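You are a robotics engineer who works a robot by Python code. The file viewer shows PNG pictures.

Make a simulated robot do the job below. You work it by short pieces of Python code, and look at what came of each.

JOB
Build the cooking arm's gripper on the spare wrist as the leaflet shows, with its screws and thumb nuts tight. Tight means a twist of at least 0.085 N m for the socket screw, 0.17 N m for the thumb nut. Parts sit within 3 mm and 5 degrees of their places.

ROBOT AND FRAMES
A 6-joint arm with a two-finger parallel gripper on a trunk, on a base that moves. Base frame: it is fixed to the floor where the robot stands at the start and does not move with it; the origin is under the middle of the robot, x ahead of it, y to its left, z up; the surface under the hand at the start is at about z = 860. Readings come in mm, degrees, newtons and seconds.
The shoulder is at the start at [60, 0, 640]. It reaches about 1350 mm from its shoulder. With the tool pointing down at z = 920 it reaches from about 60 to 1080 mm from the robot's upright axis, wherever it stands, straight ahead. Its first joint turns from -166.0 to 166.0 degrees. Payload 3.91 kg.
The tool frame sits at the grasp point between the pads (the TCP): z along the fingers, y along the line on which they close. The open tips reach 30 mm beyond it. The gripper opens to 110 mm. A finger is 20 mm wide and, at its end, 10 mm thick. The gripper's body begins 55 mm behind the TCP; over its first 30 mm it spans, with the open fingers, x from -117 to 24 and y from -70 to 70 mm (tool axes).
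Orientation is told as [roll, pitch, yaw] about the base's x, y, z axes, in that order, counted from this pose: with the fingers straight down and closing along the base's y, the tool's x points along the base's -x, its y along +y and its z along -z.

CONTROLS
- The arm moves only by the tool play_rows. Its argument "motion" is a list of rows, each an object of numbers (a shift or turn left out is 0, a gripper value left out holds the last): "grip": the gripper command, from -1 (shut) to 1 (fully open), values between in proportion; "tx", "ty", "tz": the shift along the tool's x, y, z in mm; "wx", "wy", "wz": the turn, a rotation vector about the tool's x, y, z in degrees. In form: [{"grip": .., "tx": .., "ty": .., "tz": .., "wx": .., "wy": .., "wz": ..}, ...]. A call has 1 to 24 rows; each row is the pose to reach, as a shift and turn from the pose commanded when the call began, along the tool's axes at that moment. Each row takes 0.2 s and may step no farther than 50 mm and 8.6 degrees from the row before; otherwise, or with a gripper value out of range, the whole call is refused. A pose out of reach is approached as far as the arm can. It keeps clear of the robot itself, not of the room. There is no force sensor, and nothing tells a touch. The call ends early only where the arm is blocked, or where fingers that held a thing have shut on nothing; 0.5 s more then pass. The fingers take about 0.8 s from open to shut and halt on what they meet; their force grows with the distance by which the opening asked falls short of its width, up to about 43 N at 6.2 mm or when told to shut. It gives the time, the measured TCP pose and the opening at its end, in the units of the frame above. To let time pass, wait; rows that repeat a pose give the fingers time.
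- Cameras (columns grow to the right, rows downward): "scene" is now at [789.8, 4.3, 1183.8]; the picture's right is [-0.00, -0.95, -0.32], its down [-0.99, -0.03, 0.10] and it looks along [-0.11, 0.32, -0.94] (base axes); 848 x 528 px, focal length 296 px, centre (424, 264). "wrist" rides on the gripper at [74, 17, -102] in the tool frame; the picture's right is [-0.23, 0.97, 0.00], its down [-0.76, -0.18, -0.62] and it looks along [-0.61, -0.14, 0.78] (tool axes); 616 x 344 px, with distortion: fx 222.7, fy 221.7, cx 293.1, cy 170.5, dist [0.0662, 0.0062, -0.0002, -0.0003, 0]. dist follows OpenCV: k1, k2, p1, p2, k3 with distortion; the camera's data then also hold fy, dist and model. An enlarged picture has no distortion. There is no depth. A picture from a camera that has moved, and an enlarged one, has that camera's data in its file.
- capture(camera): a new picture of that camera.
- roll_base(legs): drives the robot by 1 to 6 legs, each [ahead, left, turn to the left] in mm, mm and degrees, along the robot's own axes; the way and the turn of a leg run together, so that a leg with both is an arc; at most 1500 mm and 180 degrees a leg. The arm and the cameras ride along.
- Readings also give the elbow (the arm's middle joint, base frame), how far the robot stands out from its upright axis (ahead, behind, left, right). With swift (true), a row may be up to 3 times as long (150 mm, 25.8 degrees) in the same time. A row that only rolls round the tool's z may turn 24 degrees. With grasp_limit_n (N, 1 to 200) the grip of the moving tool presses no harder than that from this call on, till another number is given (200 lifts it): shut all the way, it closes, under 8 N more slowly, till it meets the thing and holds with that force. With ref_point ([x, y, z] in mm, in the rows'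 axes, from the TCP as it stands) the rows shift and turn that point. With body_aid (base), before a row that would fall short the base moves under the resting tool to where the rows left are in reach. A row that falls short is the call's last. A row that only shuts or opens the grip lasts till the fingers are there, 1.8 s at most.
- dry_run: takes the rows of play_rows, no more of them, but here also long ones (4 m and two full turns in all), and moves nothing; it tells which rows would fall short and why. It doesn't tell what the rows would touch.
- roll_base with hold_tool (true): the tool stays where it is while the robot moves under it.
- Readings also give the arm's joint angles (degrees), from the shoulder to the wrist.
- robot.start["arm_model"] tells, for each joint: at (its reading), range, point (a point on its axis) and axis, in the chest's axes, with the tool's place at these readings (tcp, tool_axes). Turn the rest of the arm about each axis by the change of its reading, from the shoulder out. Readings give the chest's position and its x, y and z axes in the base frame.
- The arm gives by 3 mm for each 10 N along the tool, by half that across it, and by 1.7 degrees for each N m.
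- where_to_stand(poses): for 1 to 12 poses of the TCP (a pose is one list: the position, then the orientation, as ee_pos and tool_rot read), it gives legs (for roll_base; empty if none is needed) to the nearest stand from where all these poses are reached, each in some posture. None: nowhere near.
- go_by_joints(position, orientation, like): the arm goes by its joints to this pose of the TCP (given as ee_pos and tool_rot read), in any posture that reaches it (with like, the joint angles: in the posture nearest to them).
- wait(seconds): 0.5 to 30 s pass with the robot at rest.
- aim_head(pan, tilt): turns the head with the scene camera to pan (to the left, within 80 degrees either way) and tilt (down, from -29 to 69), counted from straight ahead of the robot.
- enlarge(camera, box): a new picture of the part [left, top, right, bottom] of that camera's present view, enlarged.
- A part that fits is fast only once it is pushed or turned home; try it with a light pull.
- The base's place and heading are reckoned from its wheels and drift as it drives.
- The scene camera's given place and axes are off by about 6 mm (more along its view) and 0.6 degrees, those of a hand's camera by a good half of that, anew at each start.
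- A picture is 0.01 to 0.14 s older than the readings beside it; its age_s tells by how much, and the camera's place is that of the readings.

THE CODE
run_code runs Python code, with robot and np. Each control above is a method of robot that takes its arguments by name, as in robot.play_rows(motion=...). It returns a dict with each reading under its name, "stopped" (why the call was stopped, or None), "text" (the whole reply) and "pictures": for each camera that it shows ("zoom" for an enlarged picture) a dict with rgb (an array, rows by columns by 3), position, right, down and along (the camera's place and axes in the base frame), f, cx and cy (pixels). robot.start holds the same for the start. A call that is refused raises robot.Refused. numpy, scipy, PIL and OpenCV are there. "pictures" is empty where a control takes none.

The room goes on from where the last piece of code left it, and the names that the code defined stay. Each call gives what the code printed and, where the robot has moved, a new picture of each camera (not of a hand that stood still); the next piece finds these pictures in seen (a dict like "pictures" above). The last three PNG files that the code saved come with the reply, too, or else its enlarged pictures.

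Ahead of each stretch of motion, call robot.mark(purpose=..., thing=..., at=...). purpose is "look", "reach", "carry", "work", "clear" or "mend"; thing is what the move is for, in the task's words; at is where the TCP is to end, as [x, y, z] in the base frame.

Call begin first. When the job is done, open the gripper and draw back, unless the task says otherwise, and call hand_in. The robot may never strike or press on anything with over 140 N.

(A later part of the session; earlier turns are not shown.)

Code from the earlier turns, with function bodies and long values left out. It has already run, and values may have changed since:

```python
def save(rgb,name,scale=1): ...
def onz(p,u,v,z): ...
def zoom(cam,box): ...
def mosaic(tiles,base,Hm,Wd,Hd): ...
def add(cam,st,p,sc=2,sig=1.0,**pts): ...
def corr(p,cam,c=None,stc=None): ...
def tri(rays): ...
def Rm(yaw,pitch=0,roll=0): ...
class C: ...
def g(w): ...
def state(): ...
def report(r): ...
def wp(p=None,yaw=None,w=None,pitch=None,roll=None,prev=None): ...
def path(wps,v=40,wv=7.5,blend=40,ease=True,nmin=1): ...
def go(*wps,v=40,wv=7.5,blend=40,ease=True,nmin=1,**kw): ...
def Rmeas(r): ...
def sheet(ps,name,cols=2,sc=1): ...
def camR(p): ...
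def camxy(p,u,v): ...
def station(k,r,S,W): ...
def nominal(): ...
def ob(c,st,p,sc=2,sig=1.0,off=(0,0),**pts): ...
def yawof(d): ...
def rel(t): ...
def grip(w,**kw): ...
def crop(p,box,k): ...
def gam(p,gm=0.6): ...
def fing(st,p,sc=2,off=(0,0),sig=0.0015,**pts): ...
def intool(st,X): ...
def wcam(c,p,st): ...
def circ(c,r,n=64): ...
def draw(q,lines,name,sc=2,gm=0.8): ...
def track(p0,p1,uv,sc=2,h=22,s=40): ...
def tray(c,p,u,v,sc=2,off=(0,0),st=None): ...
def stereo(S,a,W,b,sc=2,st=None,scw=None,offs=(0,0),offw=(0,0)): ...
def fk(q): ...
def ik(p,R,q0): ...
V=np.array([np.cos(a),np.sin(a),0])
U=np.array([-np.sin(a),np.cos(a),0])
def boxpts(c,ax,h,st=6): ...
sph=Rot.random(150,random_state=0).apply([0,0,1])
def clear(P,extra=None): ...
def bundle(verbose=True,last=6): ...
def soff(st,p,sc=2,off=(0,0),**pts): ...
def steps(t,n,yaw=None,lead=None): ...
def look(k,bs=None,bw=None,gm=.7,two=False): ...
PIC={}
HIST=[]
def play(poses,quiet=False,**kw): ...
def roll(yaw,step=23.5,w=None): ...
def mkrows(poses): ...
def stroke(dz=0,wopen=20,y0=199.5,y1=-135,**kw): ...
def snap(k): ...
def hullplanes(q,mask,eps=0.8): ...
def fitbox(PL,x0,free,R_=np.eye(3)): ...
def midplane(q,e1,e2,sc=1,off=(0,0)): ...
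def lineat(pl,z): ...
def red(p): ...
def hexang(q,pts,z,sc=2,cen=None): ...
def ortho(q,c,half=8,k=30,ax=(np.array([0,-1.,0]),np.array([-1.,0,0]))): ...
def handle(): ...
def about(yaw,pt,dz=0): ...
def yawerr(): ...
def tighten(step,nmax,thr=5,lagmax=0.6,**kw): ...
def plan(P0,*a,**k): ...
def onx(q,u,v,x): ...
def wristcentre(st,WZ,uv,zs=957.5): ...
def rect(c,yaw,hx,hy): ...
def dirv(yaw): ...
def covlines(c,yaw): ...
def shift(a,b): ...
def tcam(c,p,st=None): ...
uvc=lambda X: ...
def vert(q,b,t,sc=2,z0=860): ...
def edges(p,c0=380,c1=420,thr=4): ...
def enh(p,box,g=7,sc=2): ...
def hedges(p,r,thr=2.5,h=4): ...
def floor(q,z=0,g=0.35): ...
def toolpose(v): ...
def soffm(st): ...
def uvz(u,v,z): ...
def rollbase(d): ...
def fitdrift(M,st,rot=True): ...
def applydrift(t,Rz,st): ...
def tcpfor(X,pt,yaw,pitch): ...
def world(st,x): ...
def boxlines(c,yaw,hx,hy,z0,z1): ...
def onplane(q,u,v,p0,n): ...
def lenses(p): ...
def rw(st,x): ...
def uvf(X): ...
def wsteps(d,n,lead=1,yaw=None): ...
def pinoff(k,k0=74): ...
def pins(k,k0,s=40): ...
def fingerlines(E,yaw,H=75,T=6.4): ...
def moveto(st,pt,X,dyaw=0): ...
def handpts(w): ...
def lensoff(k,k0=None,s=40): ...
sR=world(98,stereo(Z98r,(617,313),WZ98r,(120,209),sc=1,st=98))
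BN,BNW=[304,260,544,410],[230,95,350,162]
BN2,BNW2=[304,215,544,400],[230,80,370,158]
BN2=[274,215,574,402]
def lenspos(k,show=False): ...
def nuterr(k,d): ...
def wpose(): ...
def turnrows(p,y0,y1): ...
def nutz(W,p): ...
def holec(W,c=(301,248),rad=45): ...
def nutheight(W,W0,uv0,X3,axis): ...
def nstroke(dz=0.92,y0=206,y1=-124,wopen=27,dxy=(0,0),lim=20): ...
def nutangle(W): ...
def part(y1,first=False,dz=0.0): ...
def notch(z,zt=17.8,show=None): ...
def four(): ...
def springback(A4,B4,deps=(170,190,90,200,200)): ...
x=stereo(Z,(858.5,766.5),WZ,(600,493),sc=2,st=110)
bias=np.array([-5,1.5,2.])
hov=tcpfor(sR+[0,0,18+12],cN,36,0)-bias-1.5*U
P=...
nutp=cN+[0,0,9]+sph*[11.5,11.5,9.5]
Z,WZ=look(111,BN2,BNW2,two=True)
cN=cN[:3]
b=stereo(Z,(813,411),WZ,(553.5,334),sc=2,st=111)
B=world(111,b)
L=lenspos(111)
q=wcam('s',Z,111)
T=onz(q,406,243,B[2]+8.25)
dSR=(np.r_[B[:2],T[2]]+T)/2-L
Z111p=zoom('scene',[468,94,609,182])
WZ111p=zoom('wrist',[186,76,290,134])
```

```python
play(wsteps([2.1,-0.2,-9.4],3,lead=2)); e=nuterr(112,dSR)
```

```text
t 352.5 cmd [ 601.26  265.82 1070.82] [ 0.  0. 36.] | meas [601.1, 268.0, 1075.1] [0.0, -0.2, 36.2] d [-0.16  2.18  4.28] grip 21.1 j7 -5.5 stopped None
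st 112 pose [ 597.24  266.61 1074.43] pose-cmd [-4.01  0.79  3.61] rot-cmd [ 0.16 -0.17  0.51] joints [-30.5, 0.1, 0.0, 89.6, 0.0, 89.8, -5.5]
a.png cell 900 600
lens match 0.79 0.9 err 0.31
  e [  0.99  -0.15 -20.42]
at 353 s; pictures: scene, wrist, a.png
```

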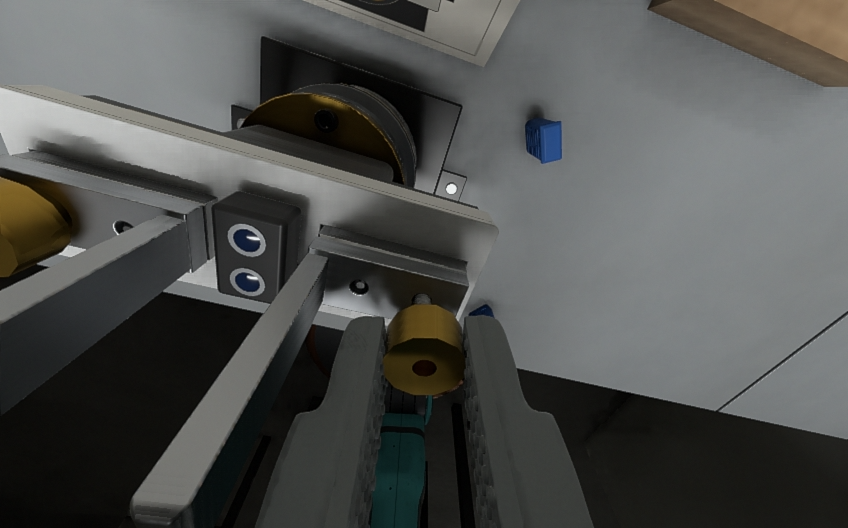

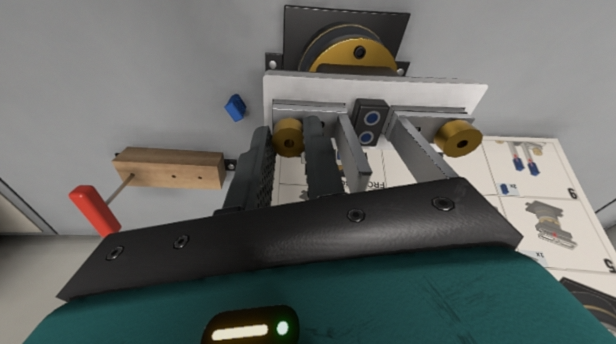

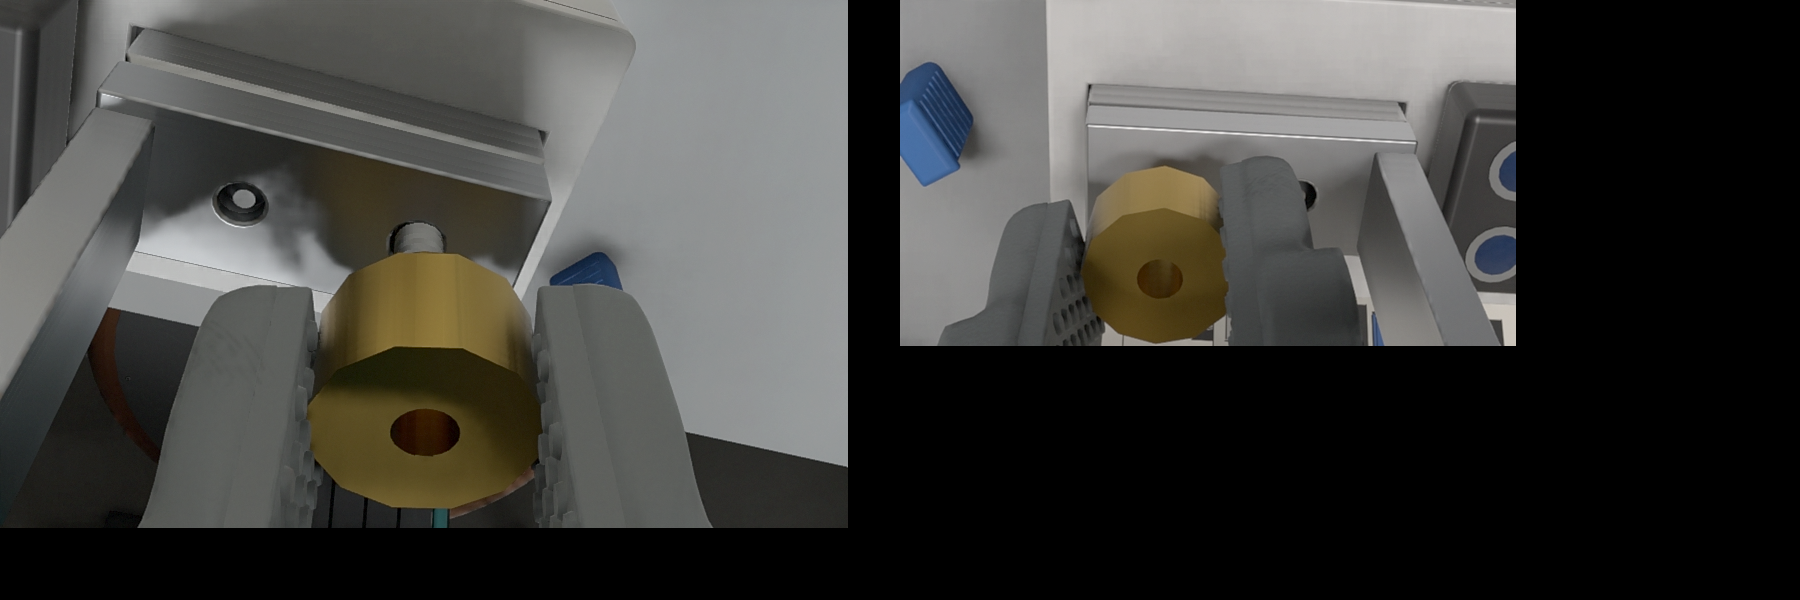

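```python
play(wsteps([0.7,-0.1,-6.0],4,lead=1)); e=nuterr(113,dSR)
```

```text
t 353.8 cmd [ 600.93  266.44 1064.82] [ 0.  0. 36.] | meas [600.7, 269.2, 1068.7] [0.0, -0.1, 36.2] d [-0.23  2.76  3.88] grip 20.5 j7 -5.4 stopped None
st 113 pose [ 596.98  267.95 1068.63] pose-cmd [-3.95  1.51  3.81] rot-cmd [ 0.09 -0.1   0.51] joints [-30.5, 0.3, 0.0, 90.1, 0.0, 89.4, -5.4]
a.png cell 900 600
lens match 0.76 0.89 err 0.26
  e [ -0.07  -0.59 -15.23]
at 354 s; pictures: scene, wrist, a.png
```

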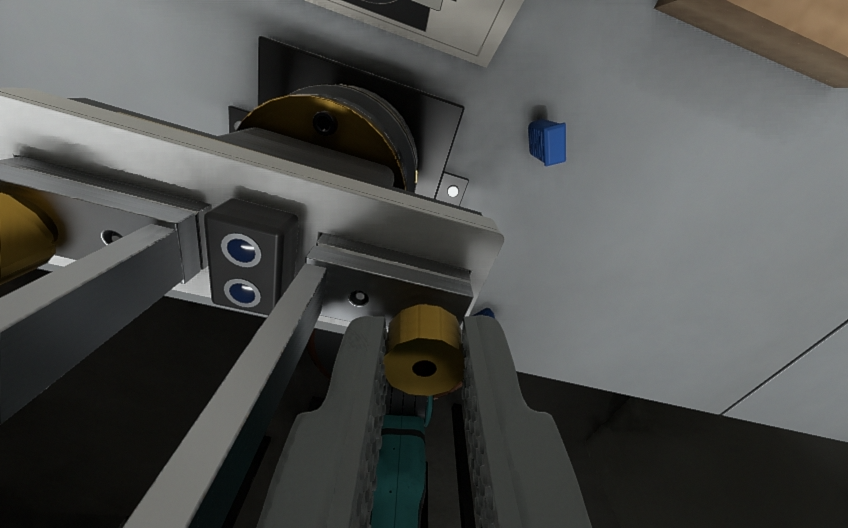

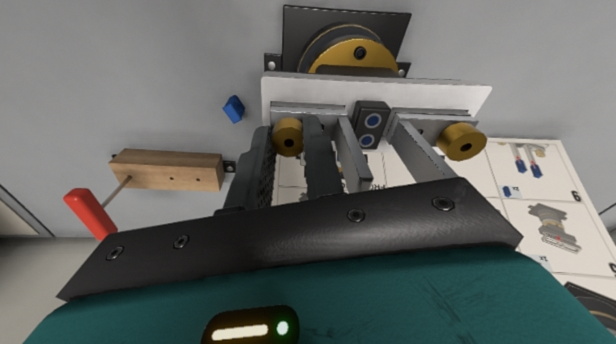

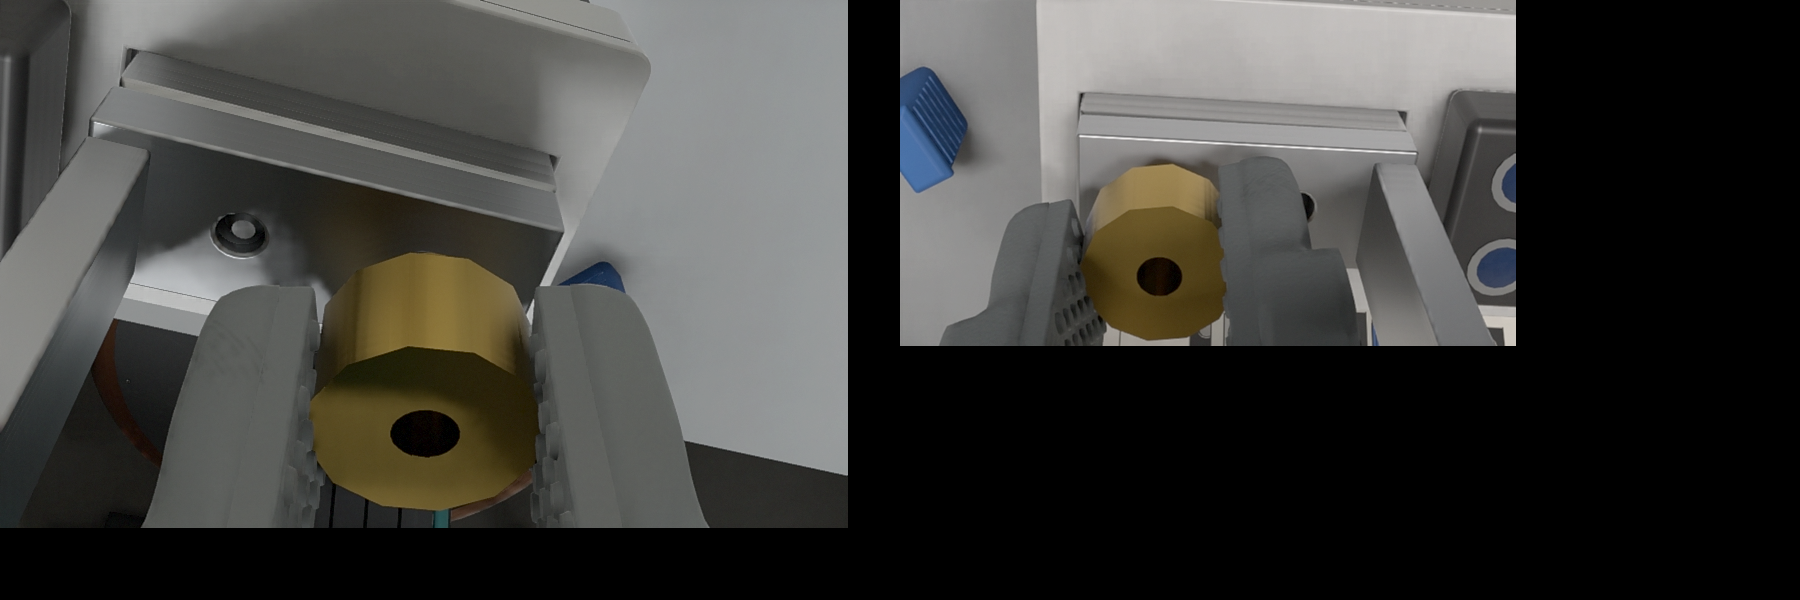

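```python
Z,WZ=PIC[113][2:]; c_=stereo(Z,(425,433.5),WZ,(259.3,276),sc=1,st=113); print(c_,uvf(lenspos(113)+dSR-world(113,c_)))
pt=C.p-0.4*V+[0,0,-0.3]
P=[wp(p=pt,w=0,yaw=y) for y in [28]+list(np.linspace(28,-134,8)[1:])]
clear(np.array(P)+np.r_[-4,1.5,3,0,0,0,21])
robot.mark(purpose='work',thing='right thumb nut',at=[float(pt[0]),float(pt[1]),1060.])
play(P); Z,WZ=look(114,BN,BNW,two=True); L=lenspos(114)
```

```text
lens match 0.76 0.89 err 0.26
[-0.29 -0.06 19.48  0.15] [  0.05  -0.24 -15.06]
rows 8 clearance {'leaflet': (103, 0), 'asm': (2, 0), 'bladeR': (7, 7), 'bladeL': (27, 0)}
t 356.0 cmd [ 600.55  266.31 1064.52] [   0.    0. -134.] | meas [602.4, 269.7, 1066.8] [0.2, 0.2, -133.6] d [1.85 3.39 2.28] grip 20.5 j7 164.6 stopped None
st 114 pose [ 597.27  268.54 1067.54] pose-cmd [-3.28  2.23  3.02] rot-cmd [ 0.04 -0.28  0.69] joints [-30.7, 0.2, 0.0, 90.2, -0.2, 89.2, 164.6]
lens match 0.52 0.9 err 0.02
at 356 s; pictures: scene, wrist, a.png, b.png
```

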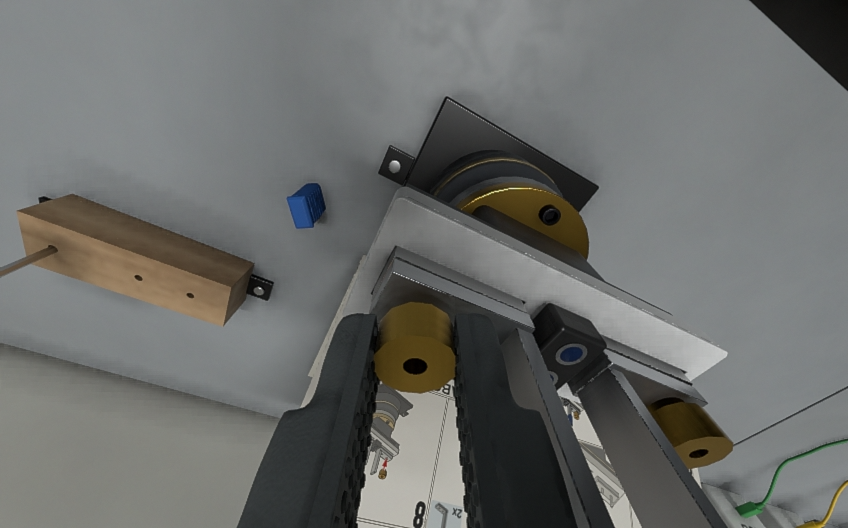

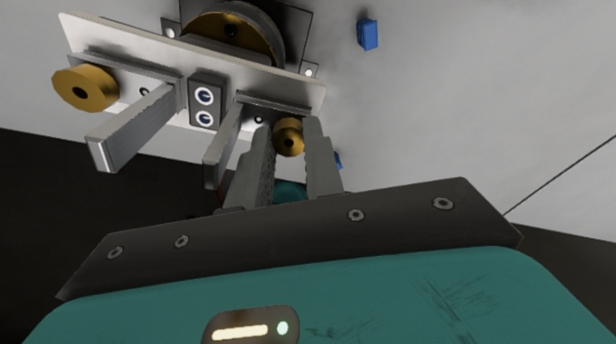

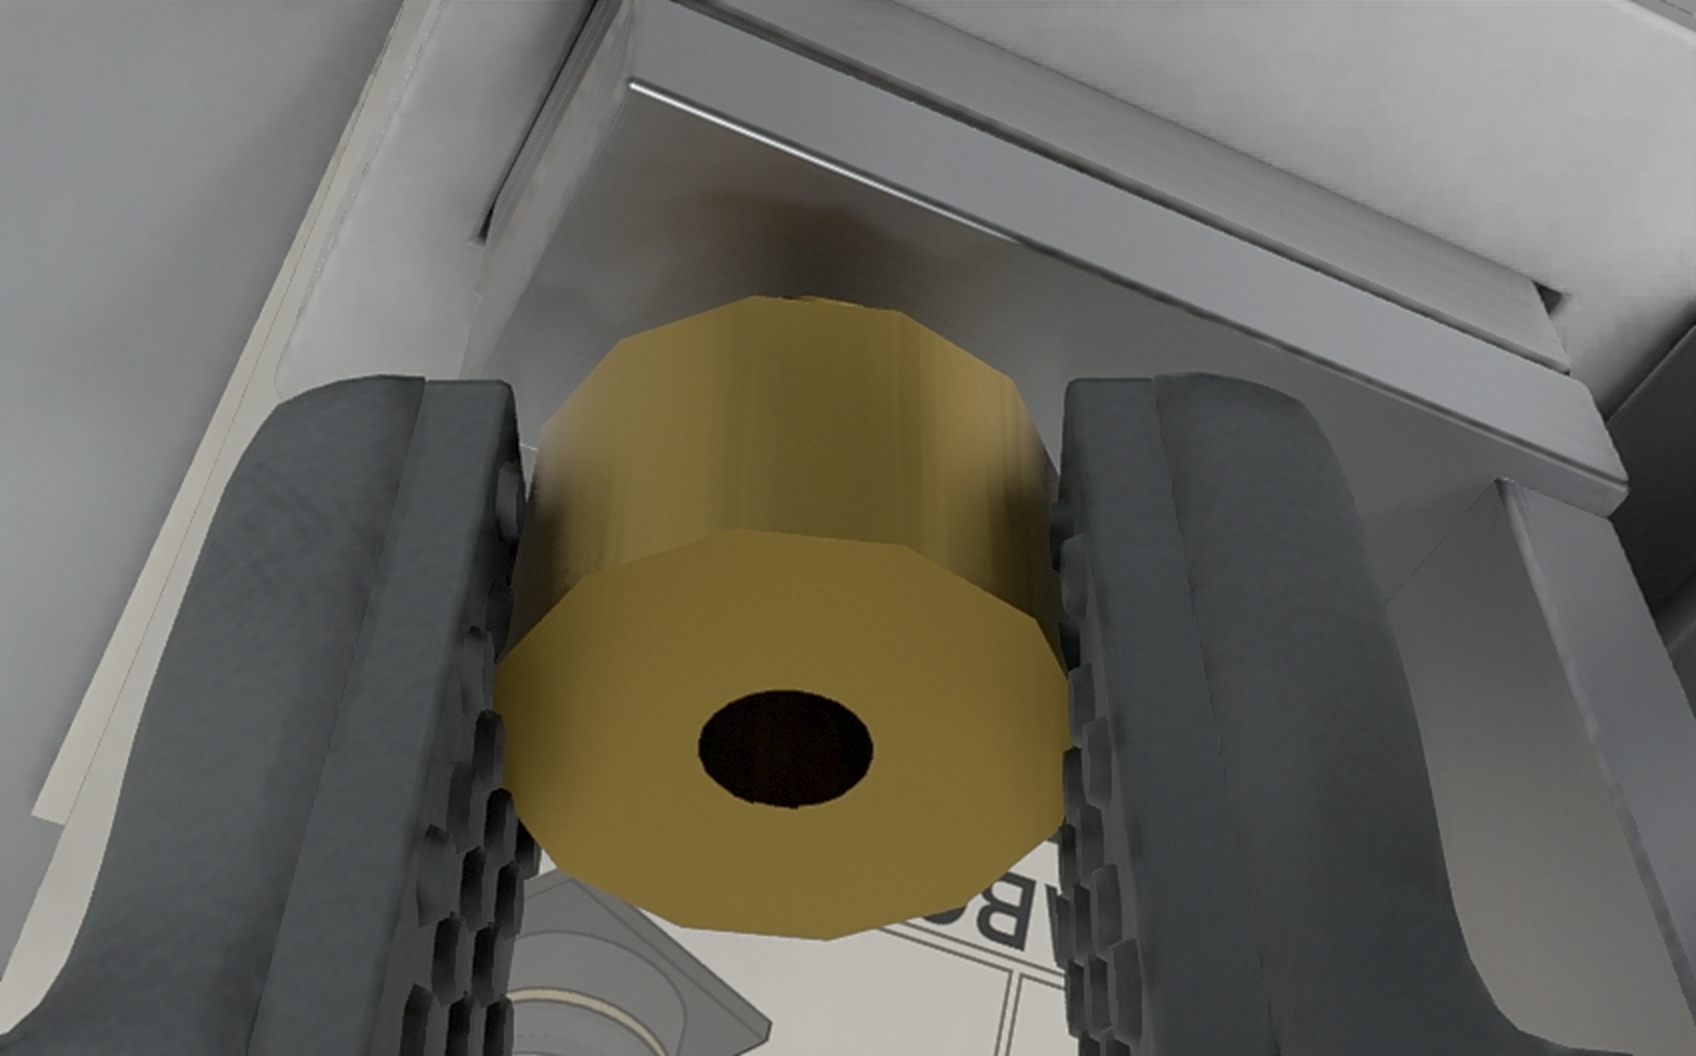

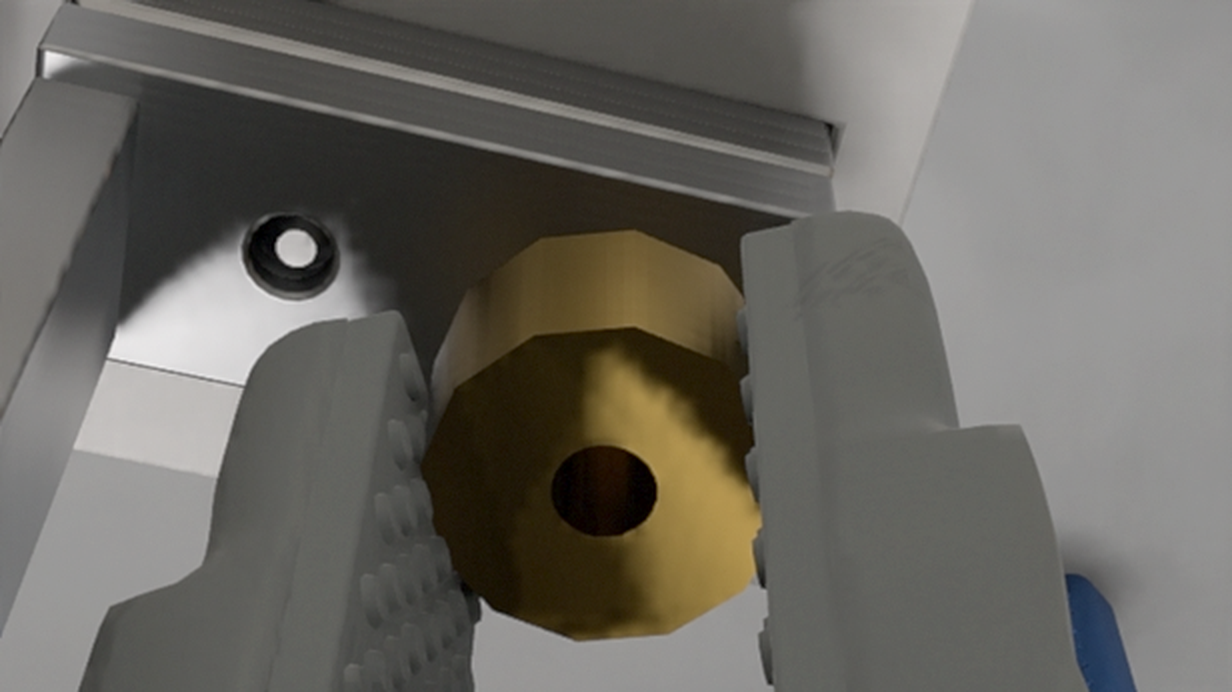

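```python
c_=stereo(Z,(785.5,748),WZ,(604.5,491),sc=2,st=114); print(c_,uvf(L+dSR-world(114,c_)))
Z114p=zoom('scene',[237,162,378,250]); WZ114p=zoom('wrist',[316,5,420,63])
robot.mark(purpose='work',thing='right thumb nut',at=[float(C.p[0]),float(C.p[1]),1060.])
C.last=robot.aim_head(pan=0,tilt=-29); print(C.last['head pan, tilt'])
assert C.last['head pan, tilt'][1]<-28
Wo,W,p,lag=nstroke(dz=0.7,y0=196,y1=-134,lim=20); print(C.last['stopped'],HIST[-2][5],HIST[-1][5])
sheet([gam(Wo,.7),gam(W,.7)],'a.png')
```

```text
[-0.32 -0.02 19.38  0.12] [  0.09  -0.13 -14.51]
[0.0, -28.6]
t 365.8 open at [ 597.02  267.04 1066.21] 26.5 | end [ 597.37  268.35 1065.86] p-cmd [-3.18  2.04  2.04] lag 0.34 grip 20.8
None [-30.6, 0.2, 0.0, 90.4, -0.2, 89.2, -165.4] [-30.6, 0.0, 0.0, 90.6, 0.0, 88.7, 164.8]
a.png cell 700 400
at 366 s; pictures: scene, wrist, a.png
```

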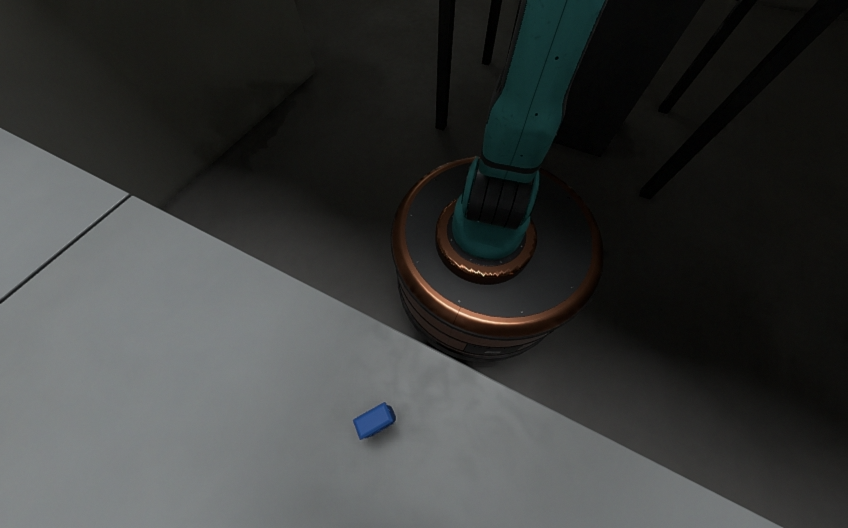

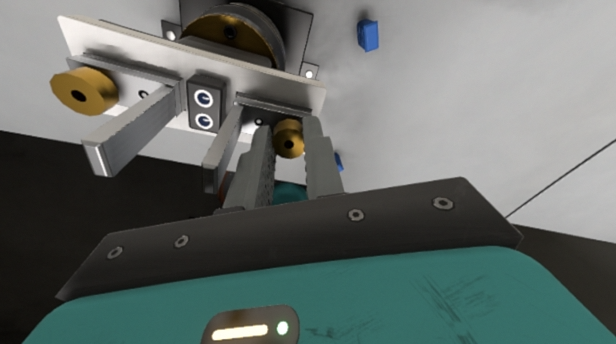

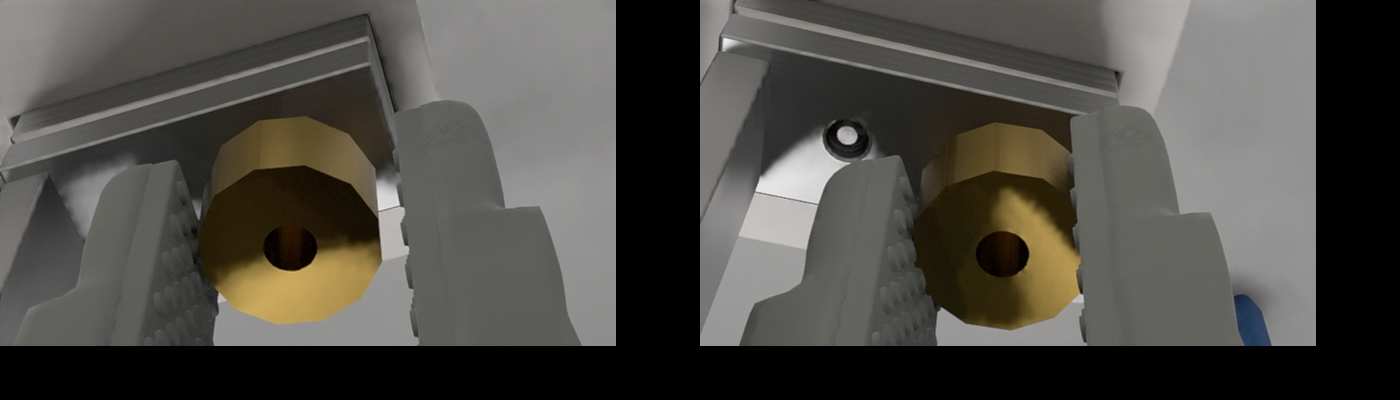

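```python
H115p=zoom('scene',[304,376,445,464]); ims=[]
for i in range(3):
    Wo,W,p,lag=nstroke(dz=0.85,y0=196,y1=-134,lim=20,dxy=(0.5*U[:2] if i==0 else (0,0))); ims+=[gam(Wo,.7),gam(W,.7)]
    if C.last['stopped']: print(C.last['stopped']); break
sheet(ims,'a.png')
```

```text
t 374.2 open at [ 596.57  268.09 1065.94] 26.5 | end [ 597.42  268.87 1064.57] p-cmd [-2.96  2.09  1.6 ] lag 0.14 grip 20.6
t 382.4 open at [ 595.57  269.04 1066.32] 26.6 | end [ 597.12  268.52 1064.27] p-cmd [-3.27  1.74  2.15] lag 0.35 grip 20.8
t 390.6 open at [ 596.98  267.98 1064.42] 26.6 | end [ 596.75  268.49 1063.63] p-cmd [-3.64  1.71  2.36] lag 0.54 grip 20.8
a.png cell 700 400
at 391 s; pictures: scene, wrist, a.png
```

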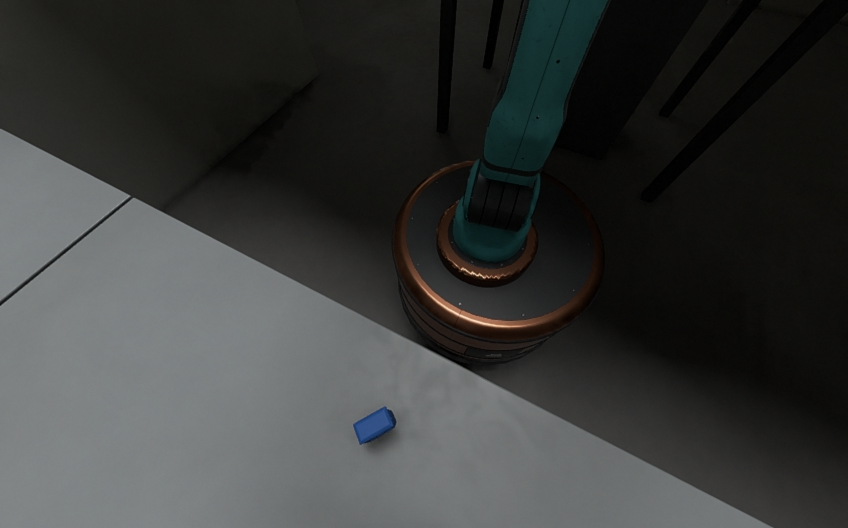

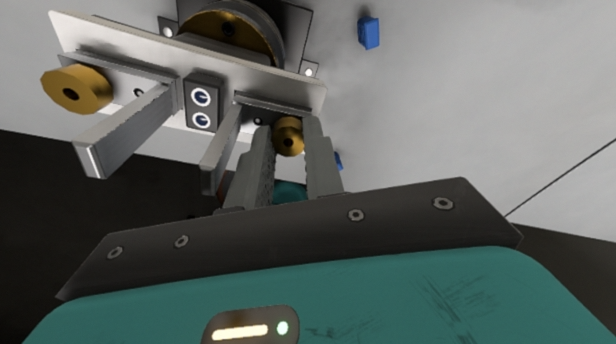

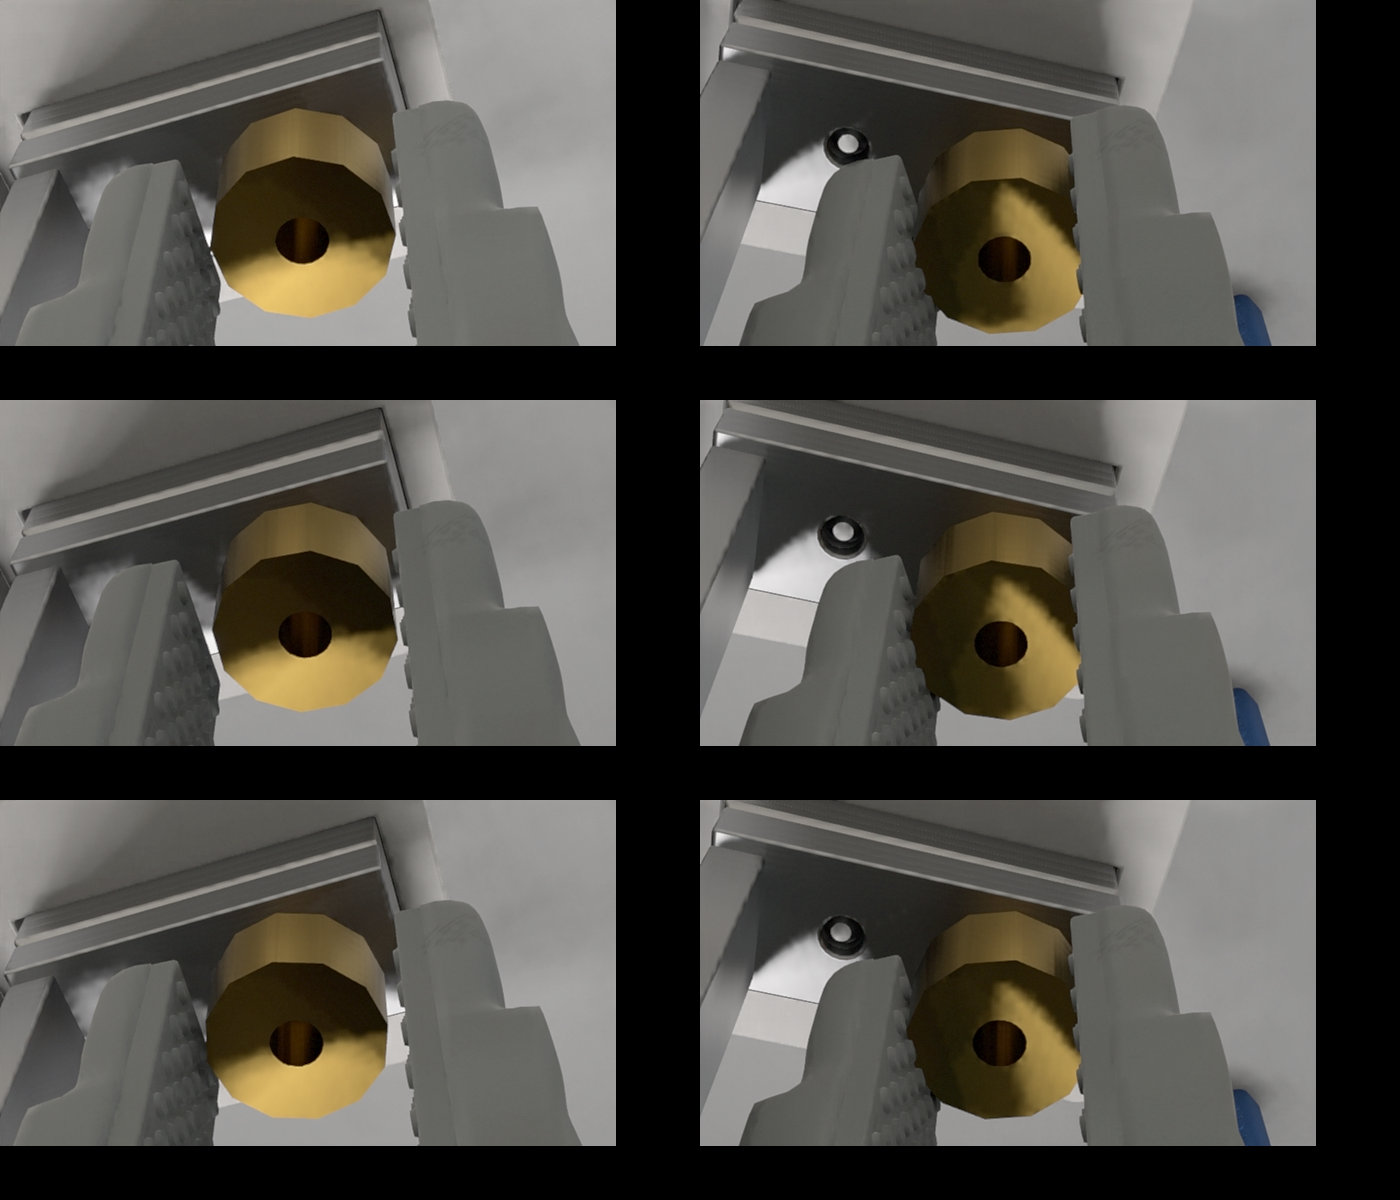

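```python
ims=[]
Wo,W,p,lag=nstroke(dz=1.3,y0=196,y1=-134,lim=200); ims+=[gam(Wo,.7),gam(W,.7)]; print(C.last['joint angles'])
Wo,W,p,lag=nstroke(dz=0.6,y0=196,y1=-10,lim=200); ims+=[gam(Wo,.7),gam(W,.7)]; print(C.last['joint angles'])
assert C.last['stopped'] is None and abs(C.last['tool_rot'][2]+10)<3
C.last=robot.aim_head(pan=0,tilt=30); print(C.last['head pan, tilt'])
sheet(ims,'c.png')
```

```text
t 398.7 open at [ 596.93  268.21 1064.69] 26.4 | end [ 597.06  267.59 1062.65] p-cmd [-3.32  0.81  2.68] lag 0.62 grip 21.7
[-30.7, 0.1, 0.0, 90.8, -0.3, 88.8, 164.6]
t 406.1 open at [ 595.86  269.48 1062.09] 26.3 | end [ 596.48  268.39 1061.45] p-cmd [-3.9   1.61  2.09] lag 0.93 grip 20.7
[-30.7, 0.1, 0.0, 91.0, 0.0, 88.6, 40.2]
[0.0, 29.9]
c.png cell 700 400
at 408 s; pictures: scene, wrist, c.png
```

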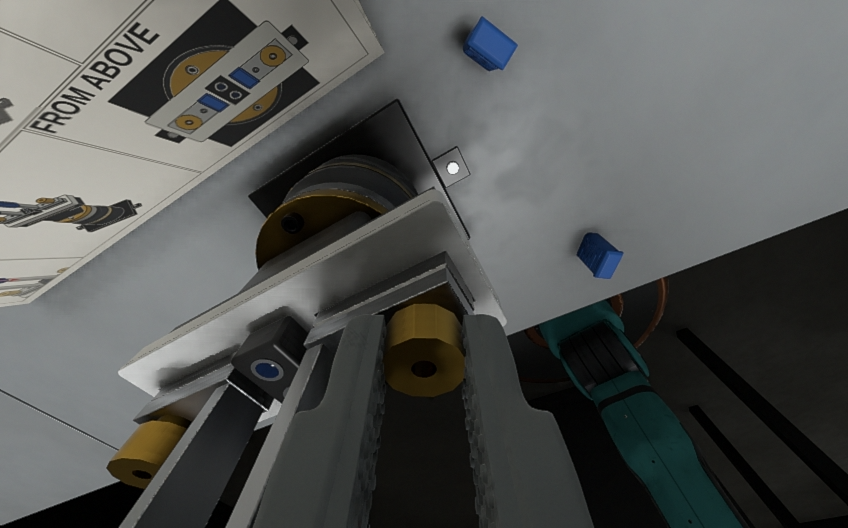

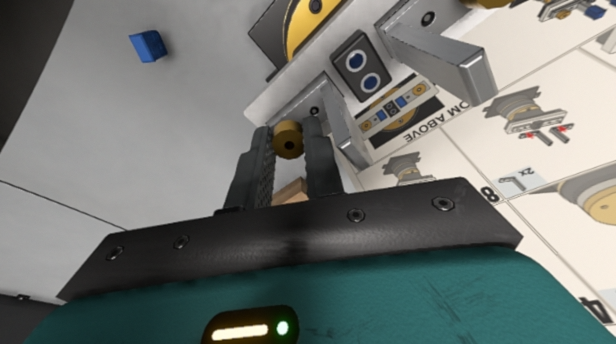

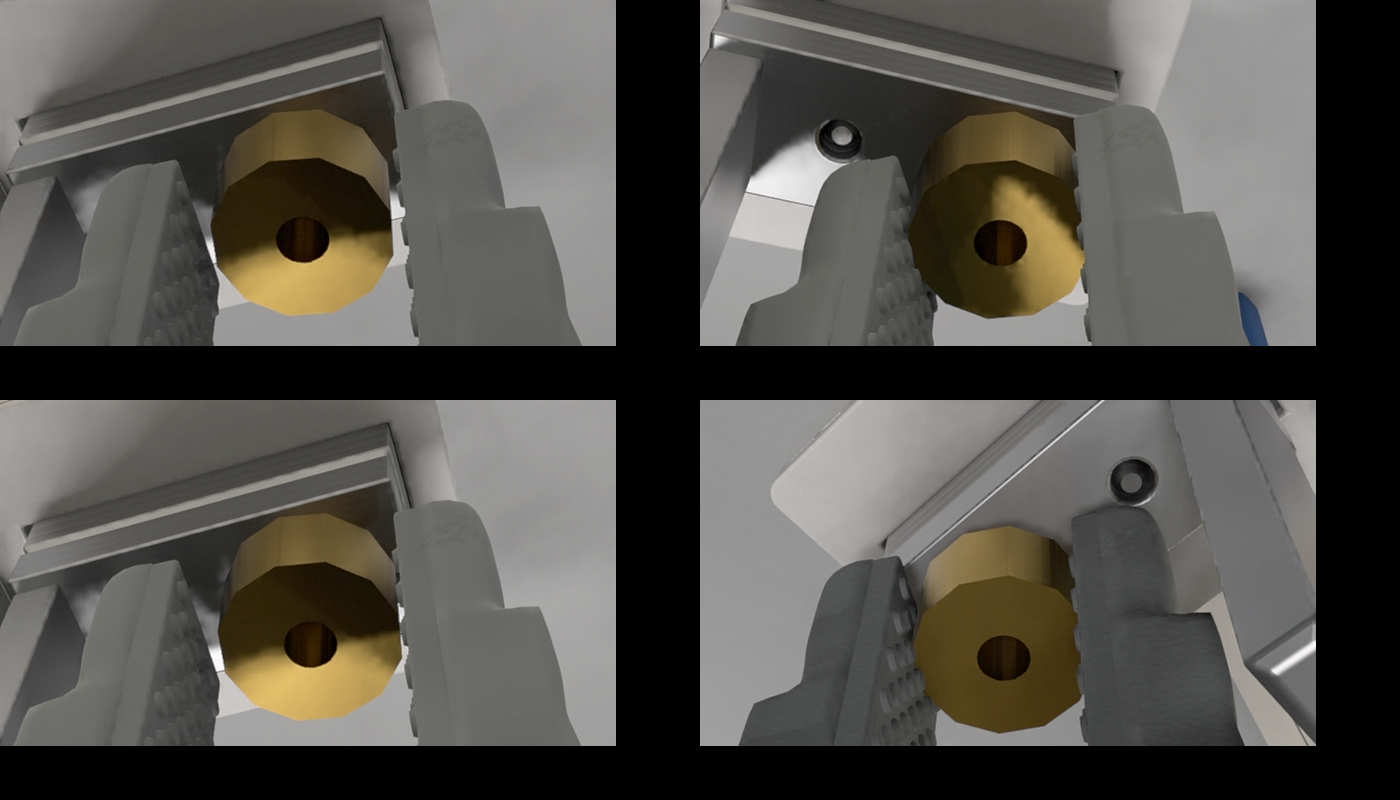

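```python
Z,WZ=look(116,BN,BNW,two=True); L=lenspos(116)
zn=zoom('scene',[350,322,491,410]); o3=notch(zn,18.5); save(gam(dict(rgb=o3),.5)['rgb'],'c.png',1)
```

```text
st 116 pose [ 596.45  268.31 1061.58] pose-cmd [-3.93  1.53  2.21] rot-cmd [ 0.08 -0.25  0.84] joints [-30.7, 0.1, 0.0, 91.0, 0.0, 88.6, 40.3]
lens match 0.33 0.89 err 0.34
at 408 s; pictures: a.png, b.png, c.png
```

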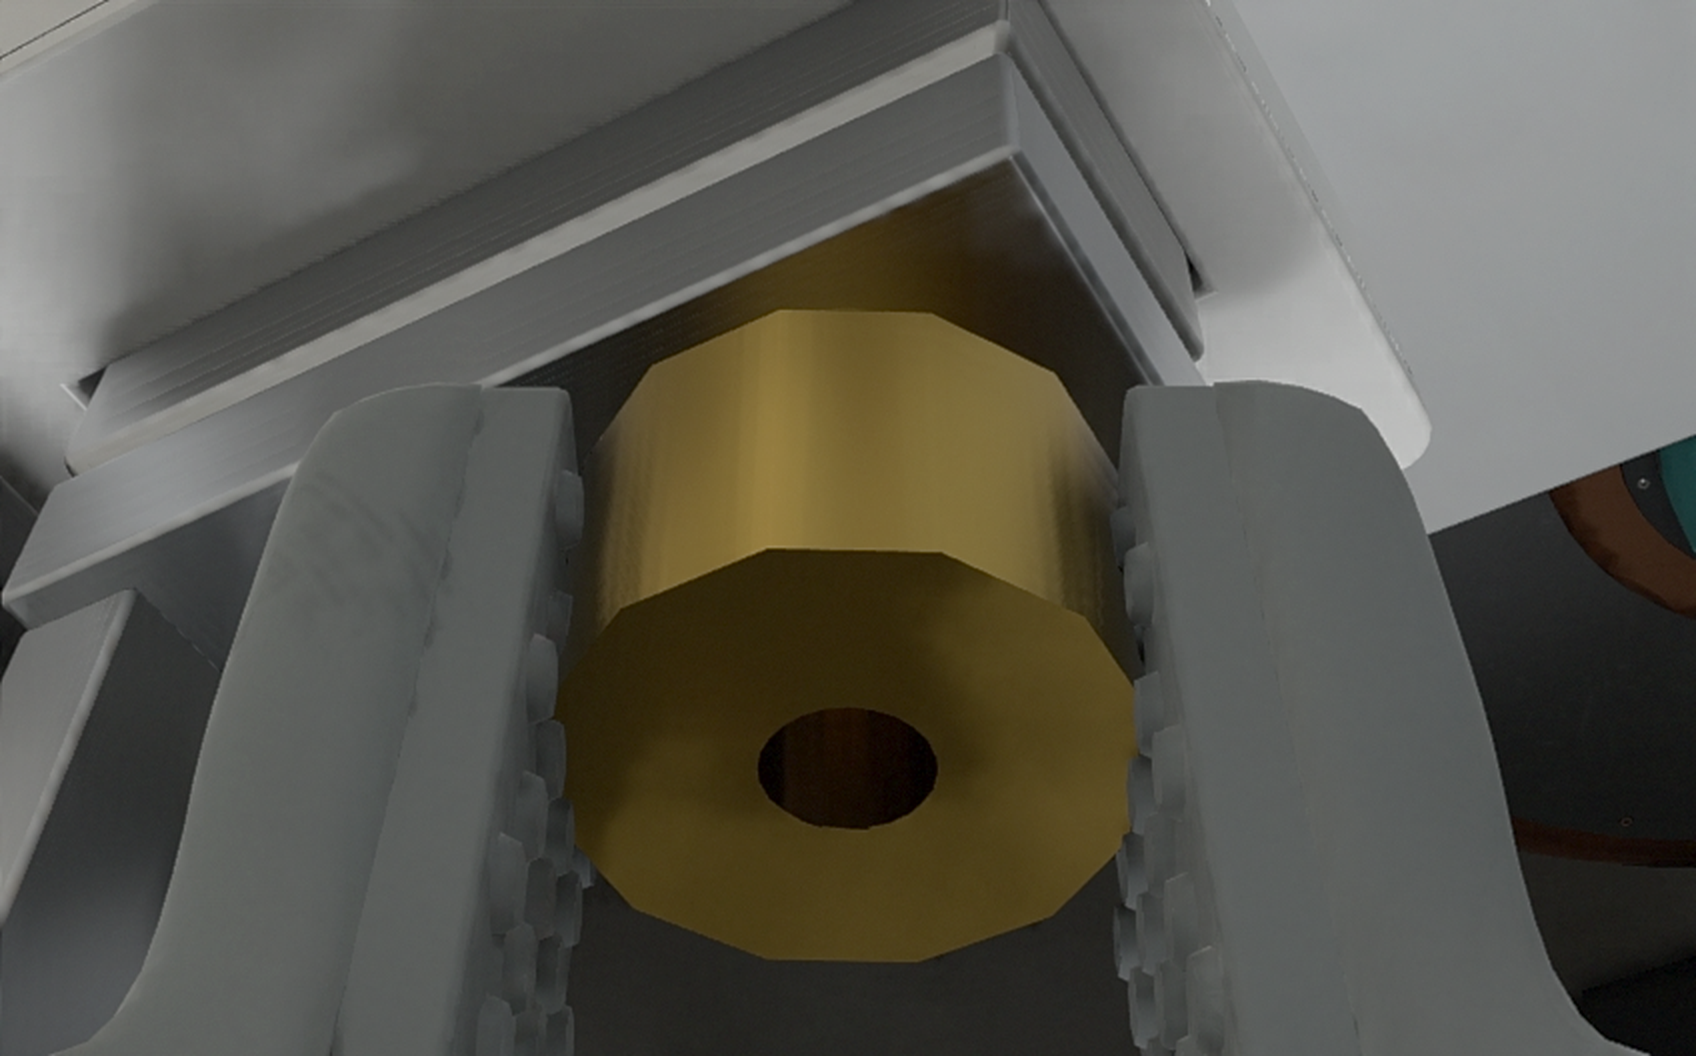

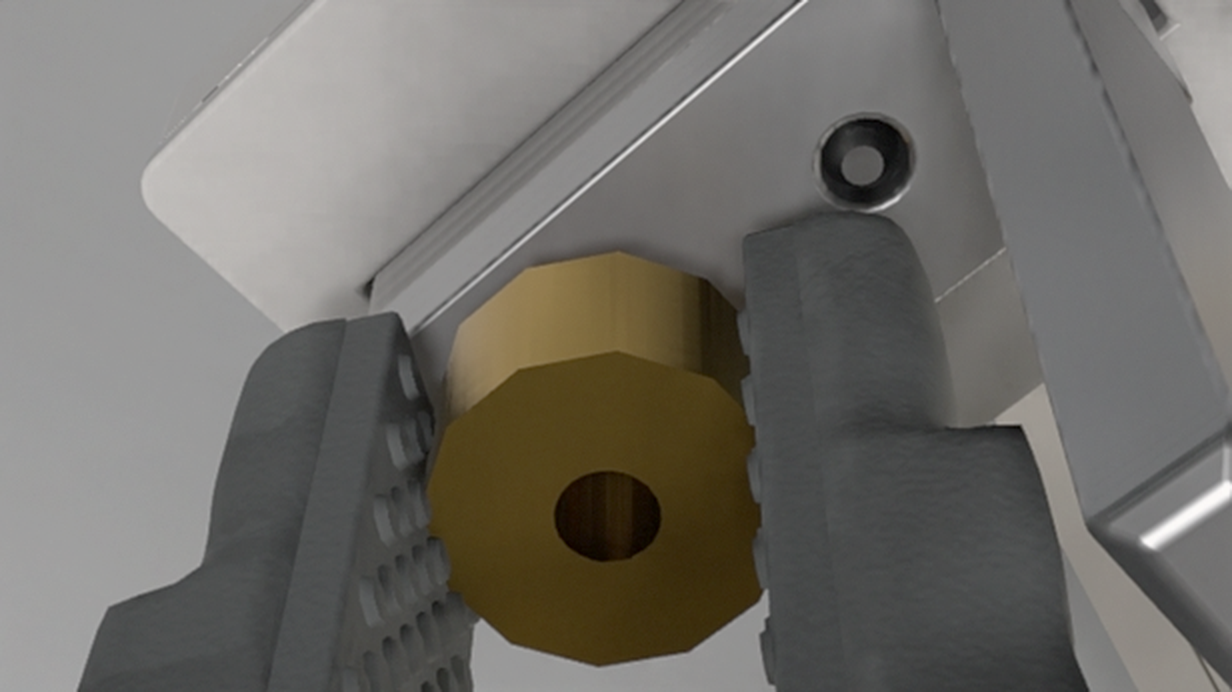

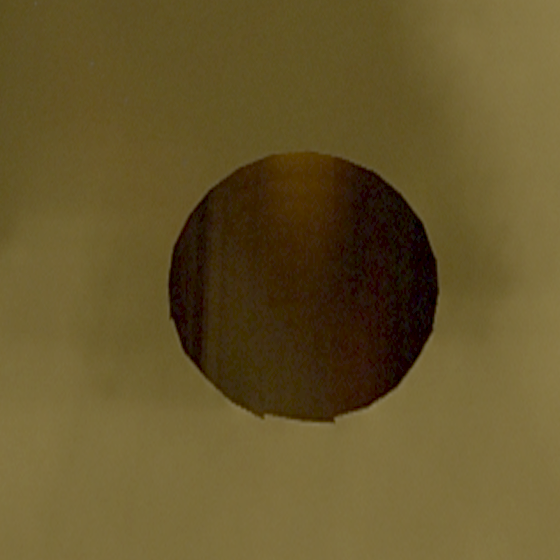

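```python
c_=stereo(Z,(847.5,768),WZ,(608,516),sc=2,st=116); NR=world(116,c_); print(c_,NR,L,uvf(L+dSR-NR))
zl=zoom('scene',[80,400,221,488]); zs=zoom('scene',[200,320,341,408]); ws=zoom('wrist',[310,40,414,98])
Z116p1=zoom('scene',[420,0,561,88]); Z116p2=zoom('scene',[530,211,671,299]); WZ116p2=zoom('wrist',[96,17,200,75])
save(gam(zl,.6)['rgb'],'a.png',2); save(gam(zs,.6)['rgb'],'b.png',2); save(gam(ws,.6)['rgb'],'c.png',2)
```

```text
[-1.15 -0.03 17.74  0.22] [ 597.67  268.12 1043.84] [ 578.18  322.55 1027.09] [ -0.07  -0.19 -10.09]
at 408 s; pictures: a.png, b.png, c.png
```

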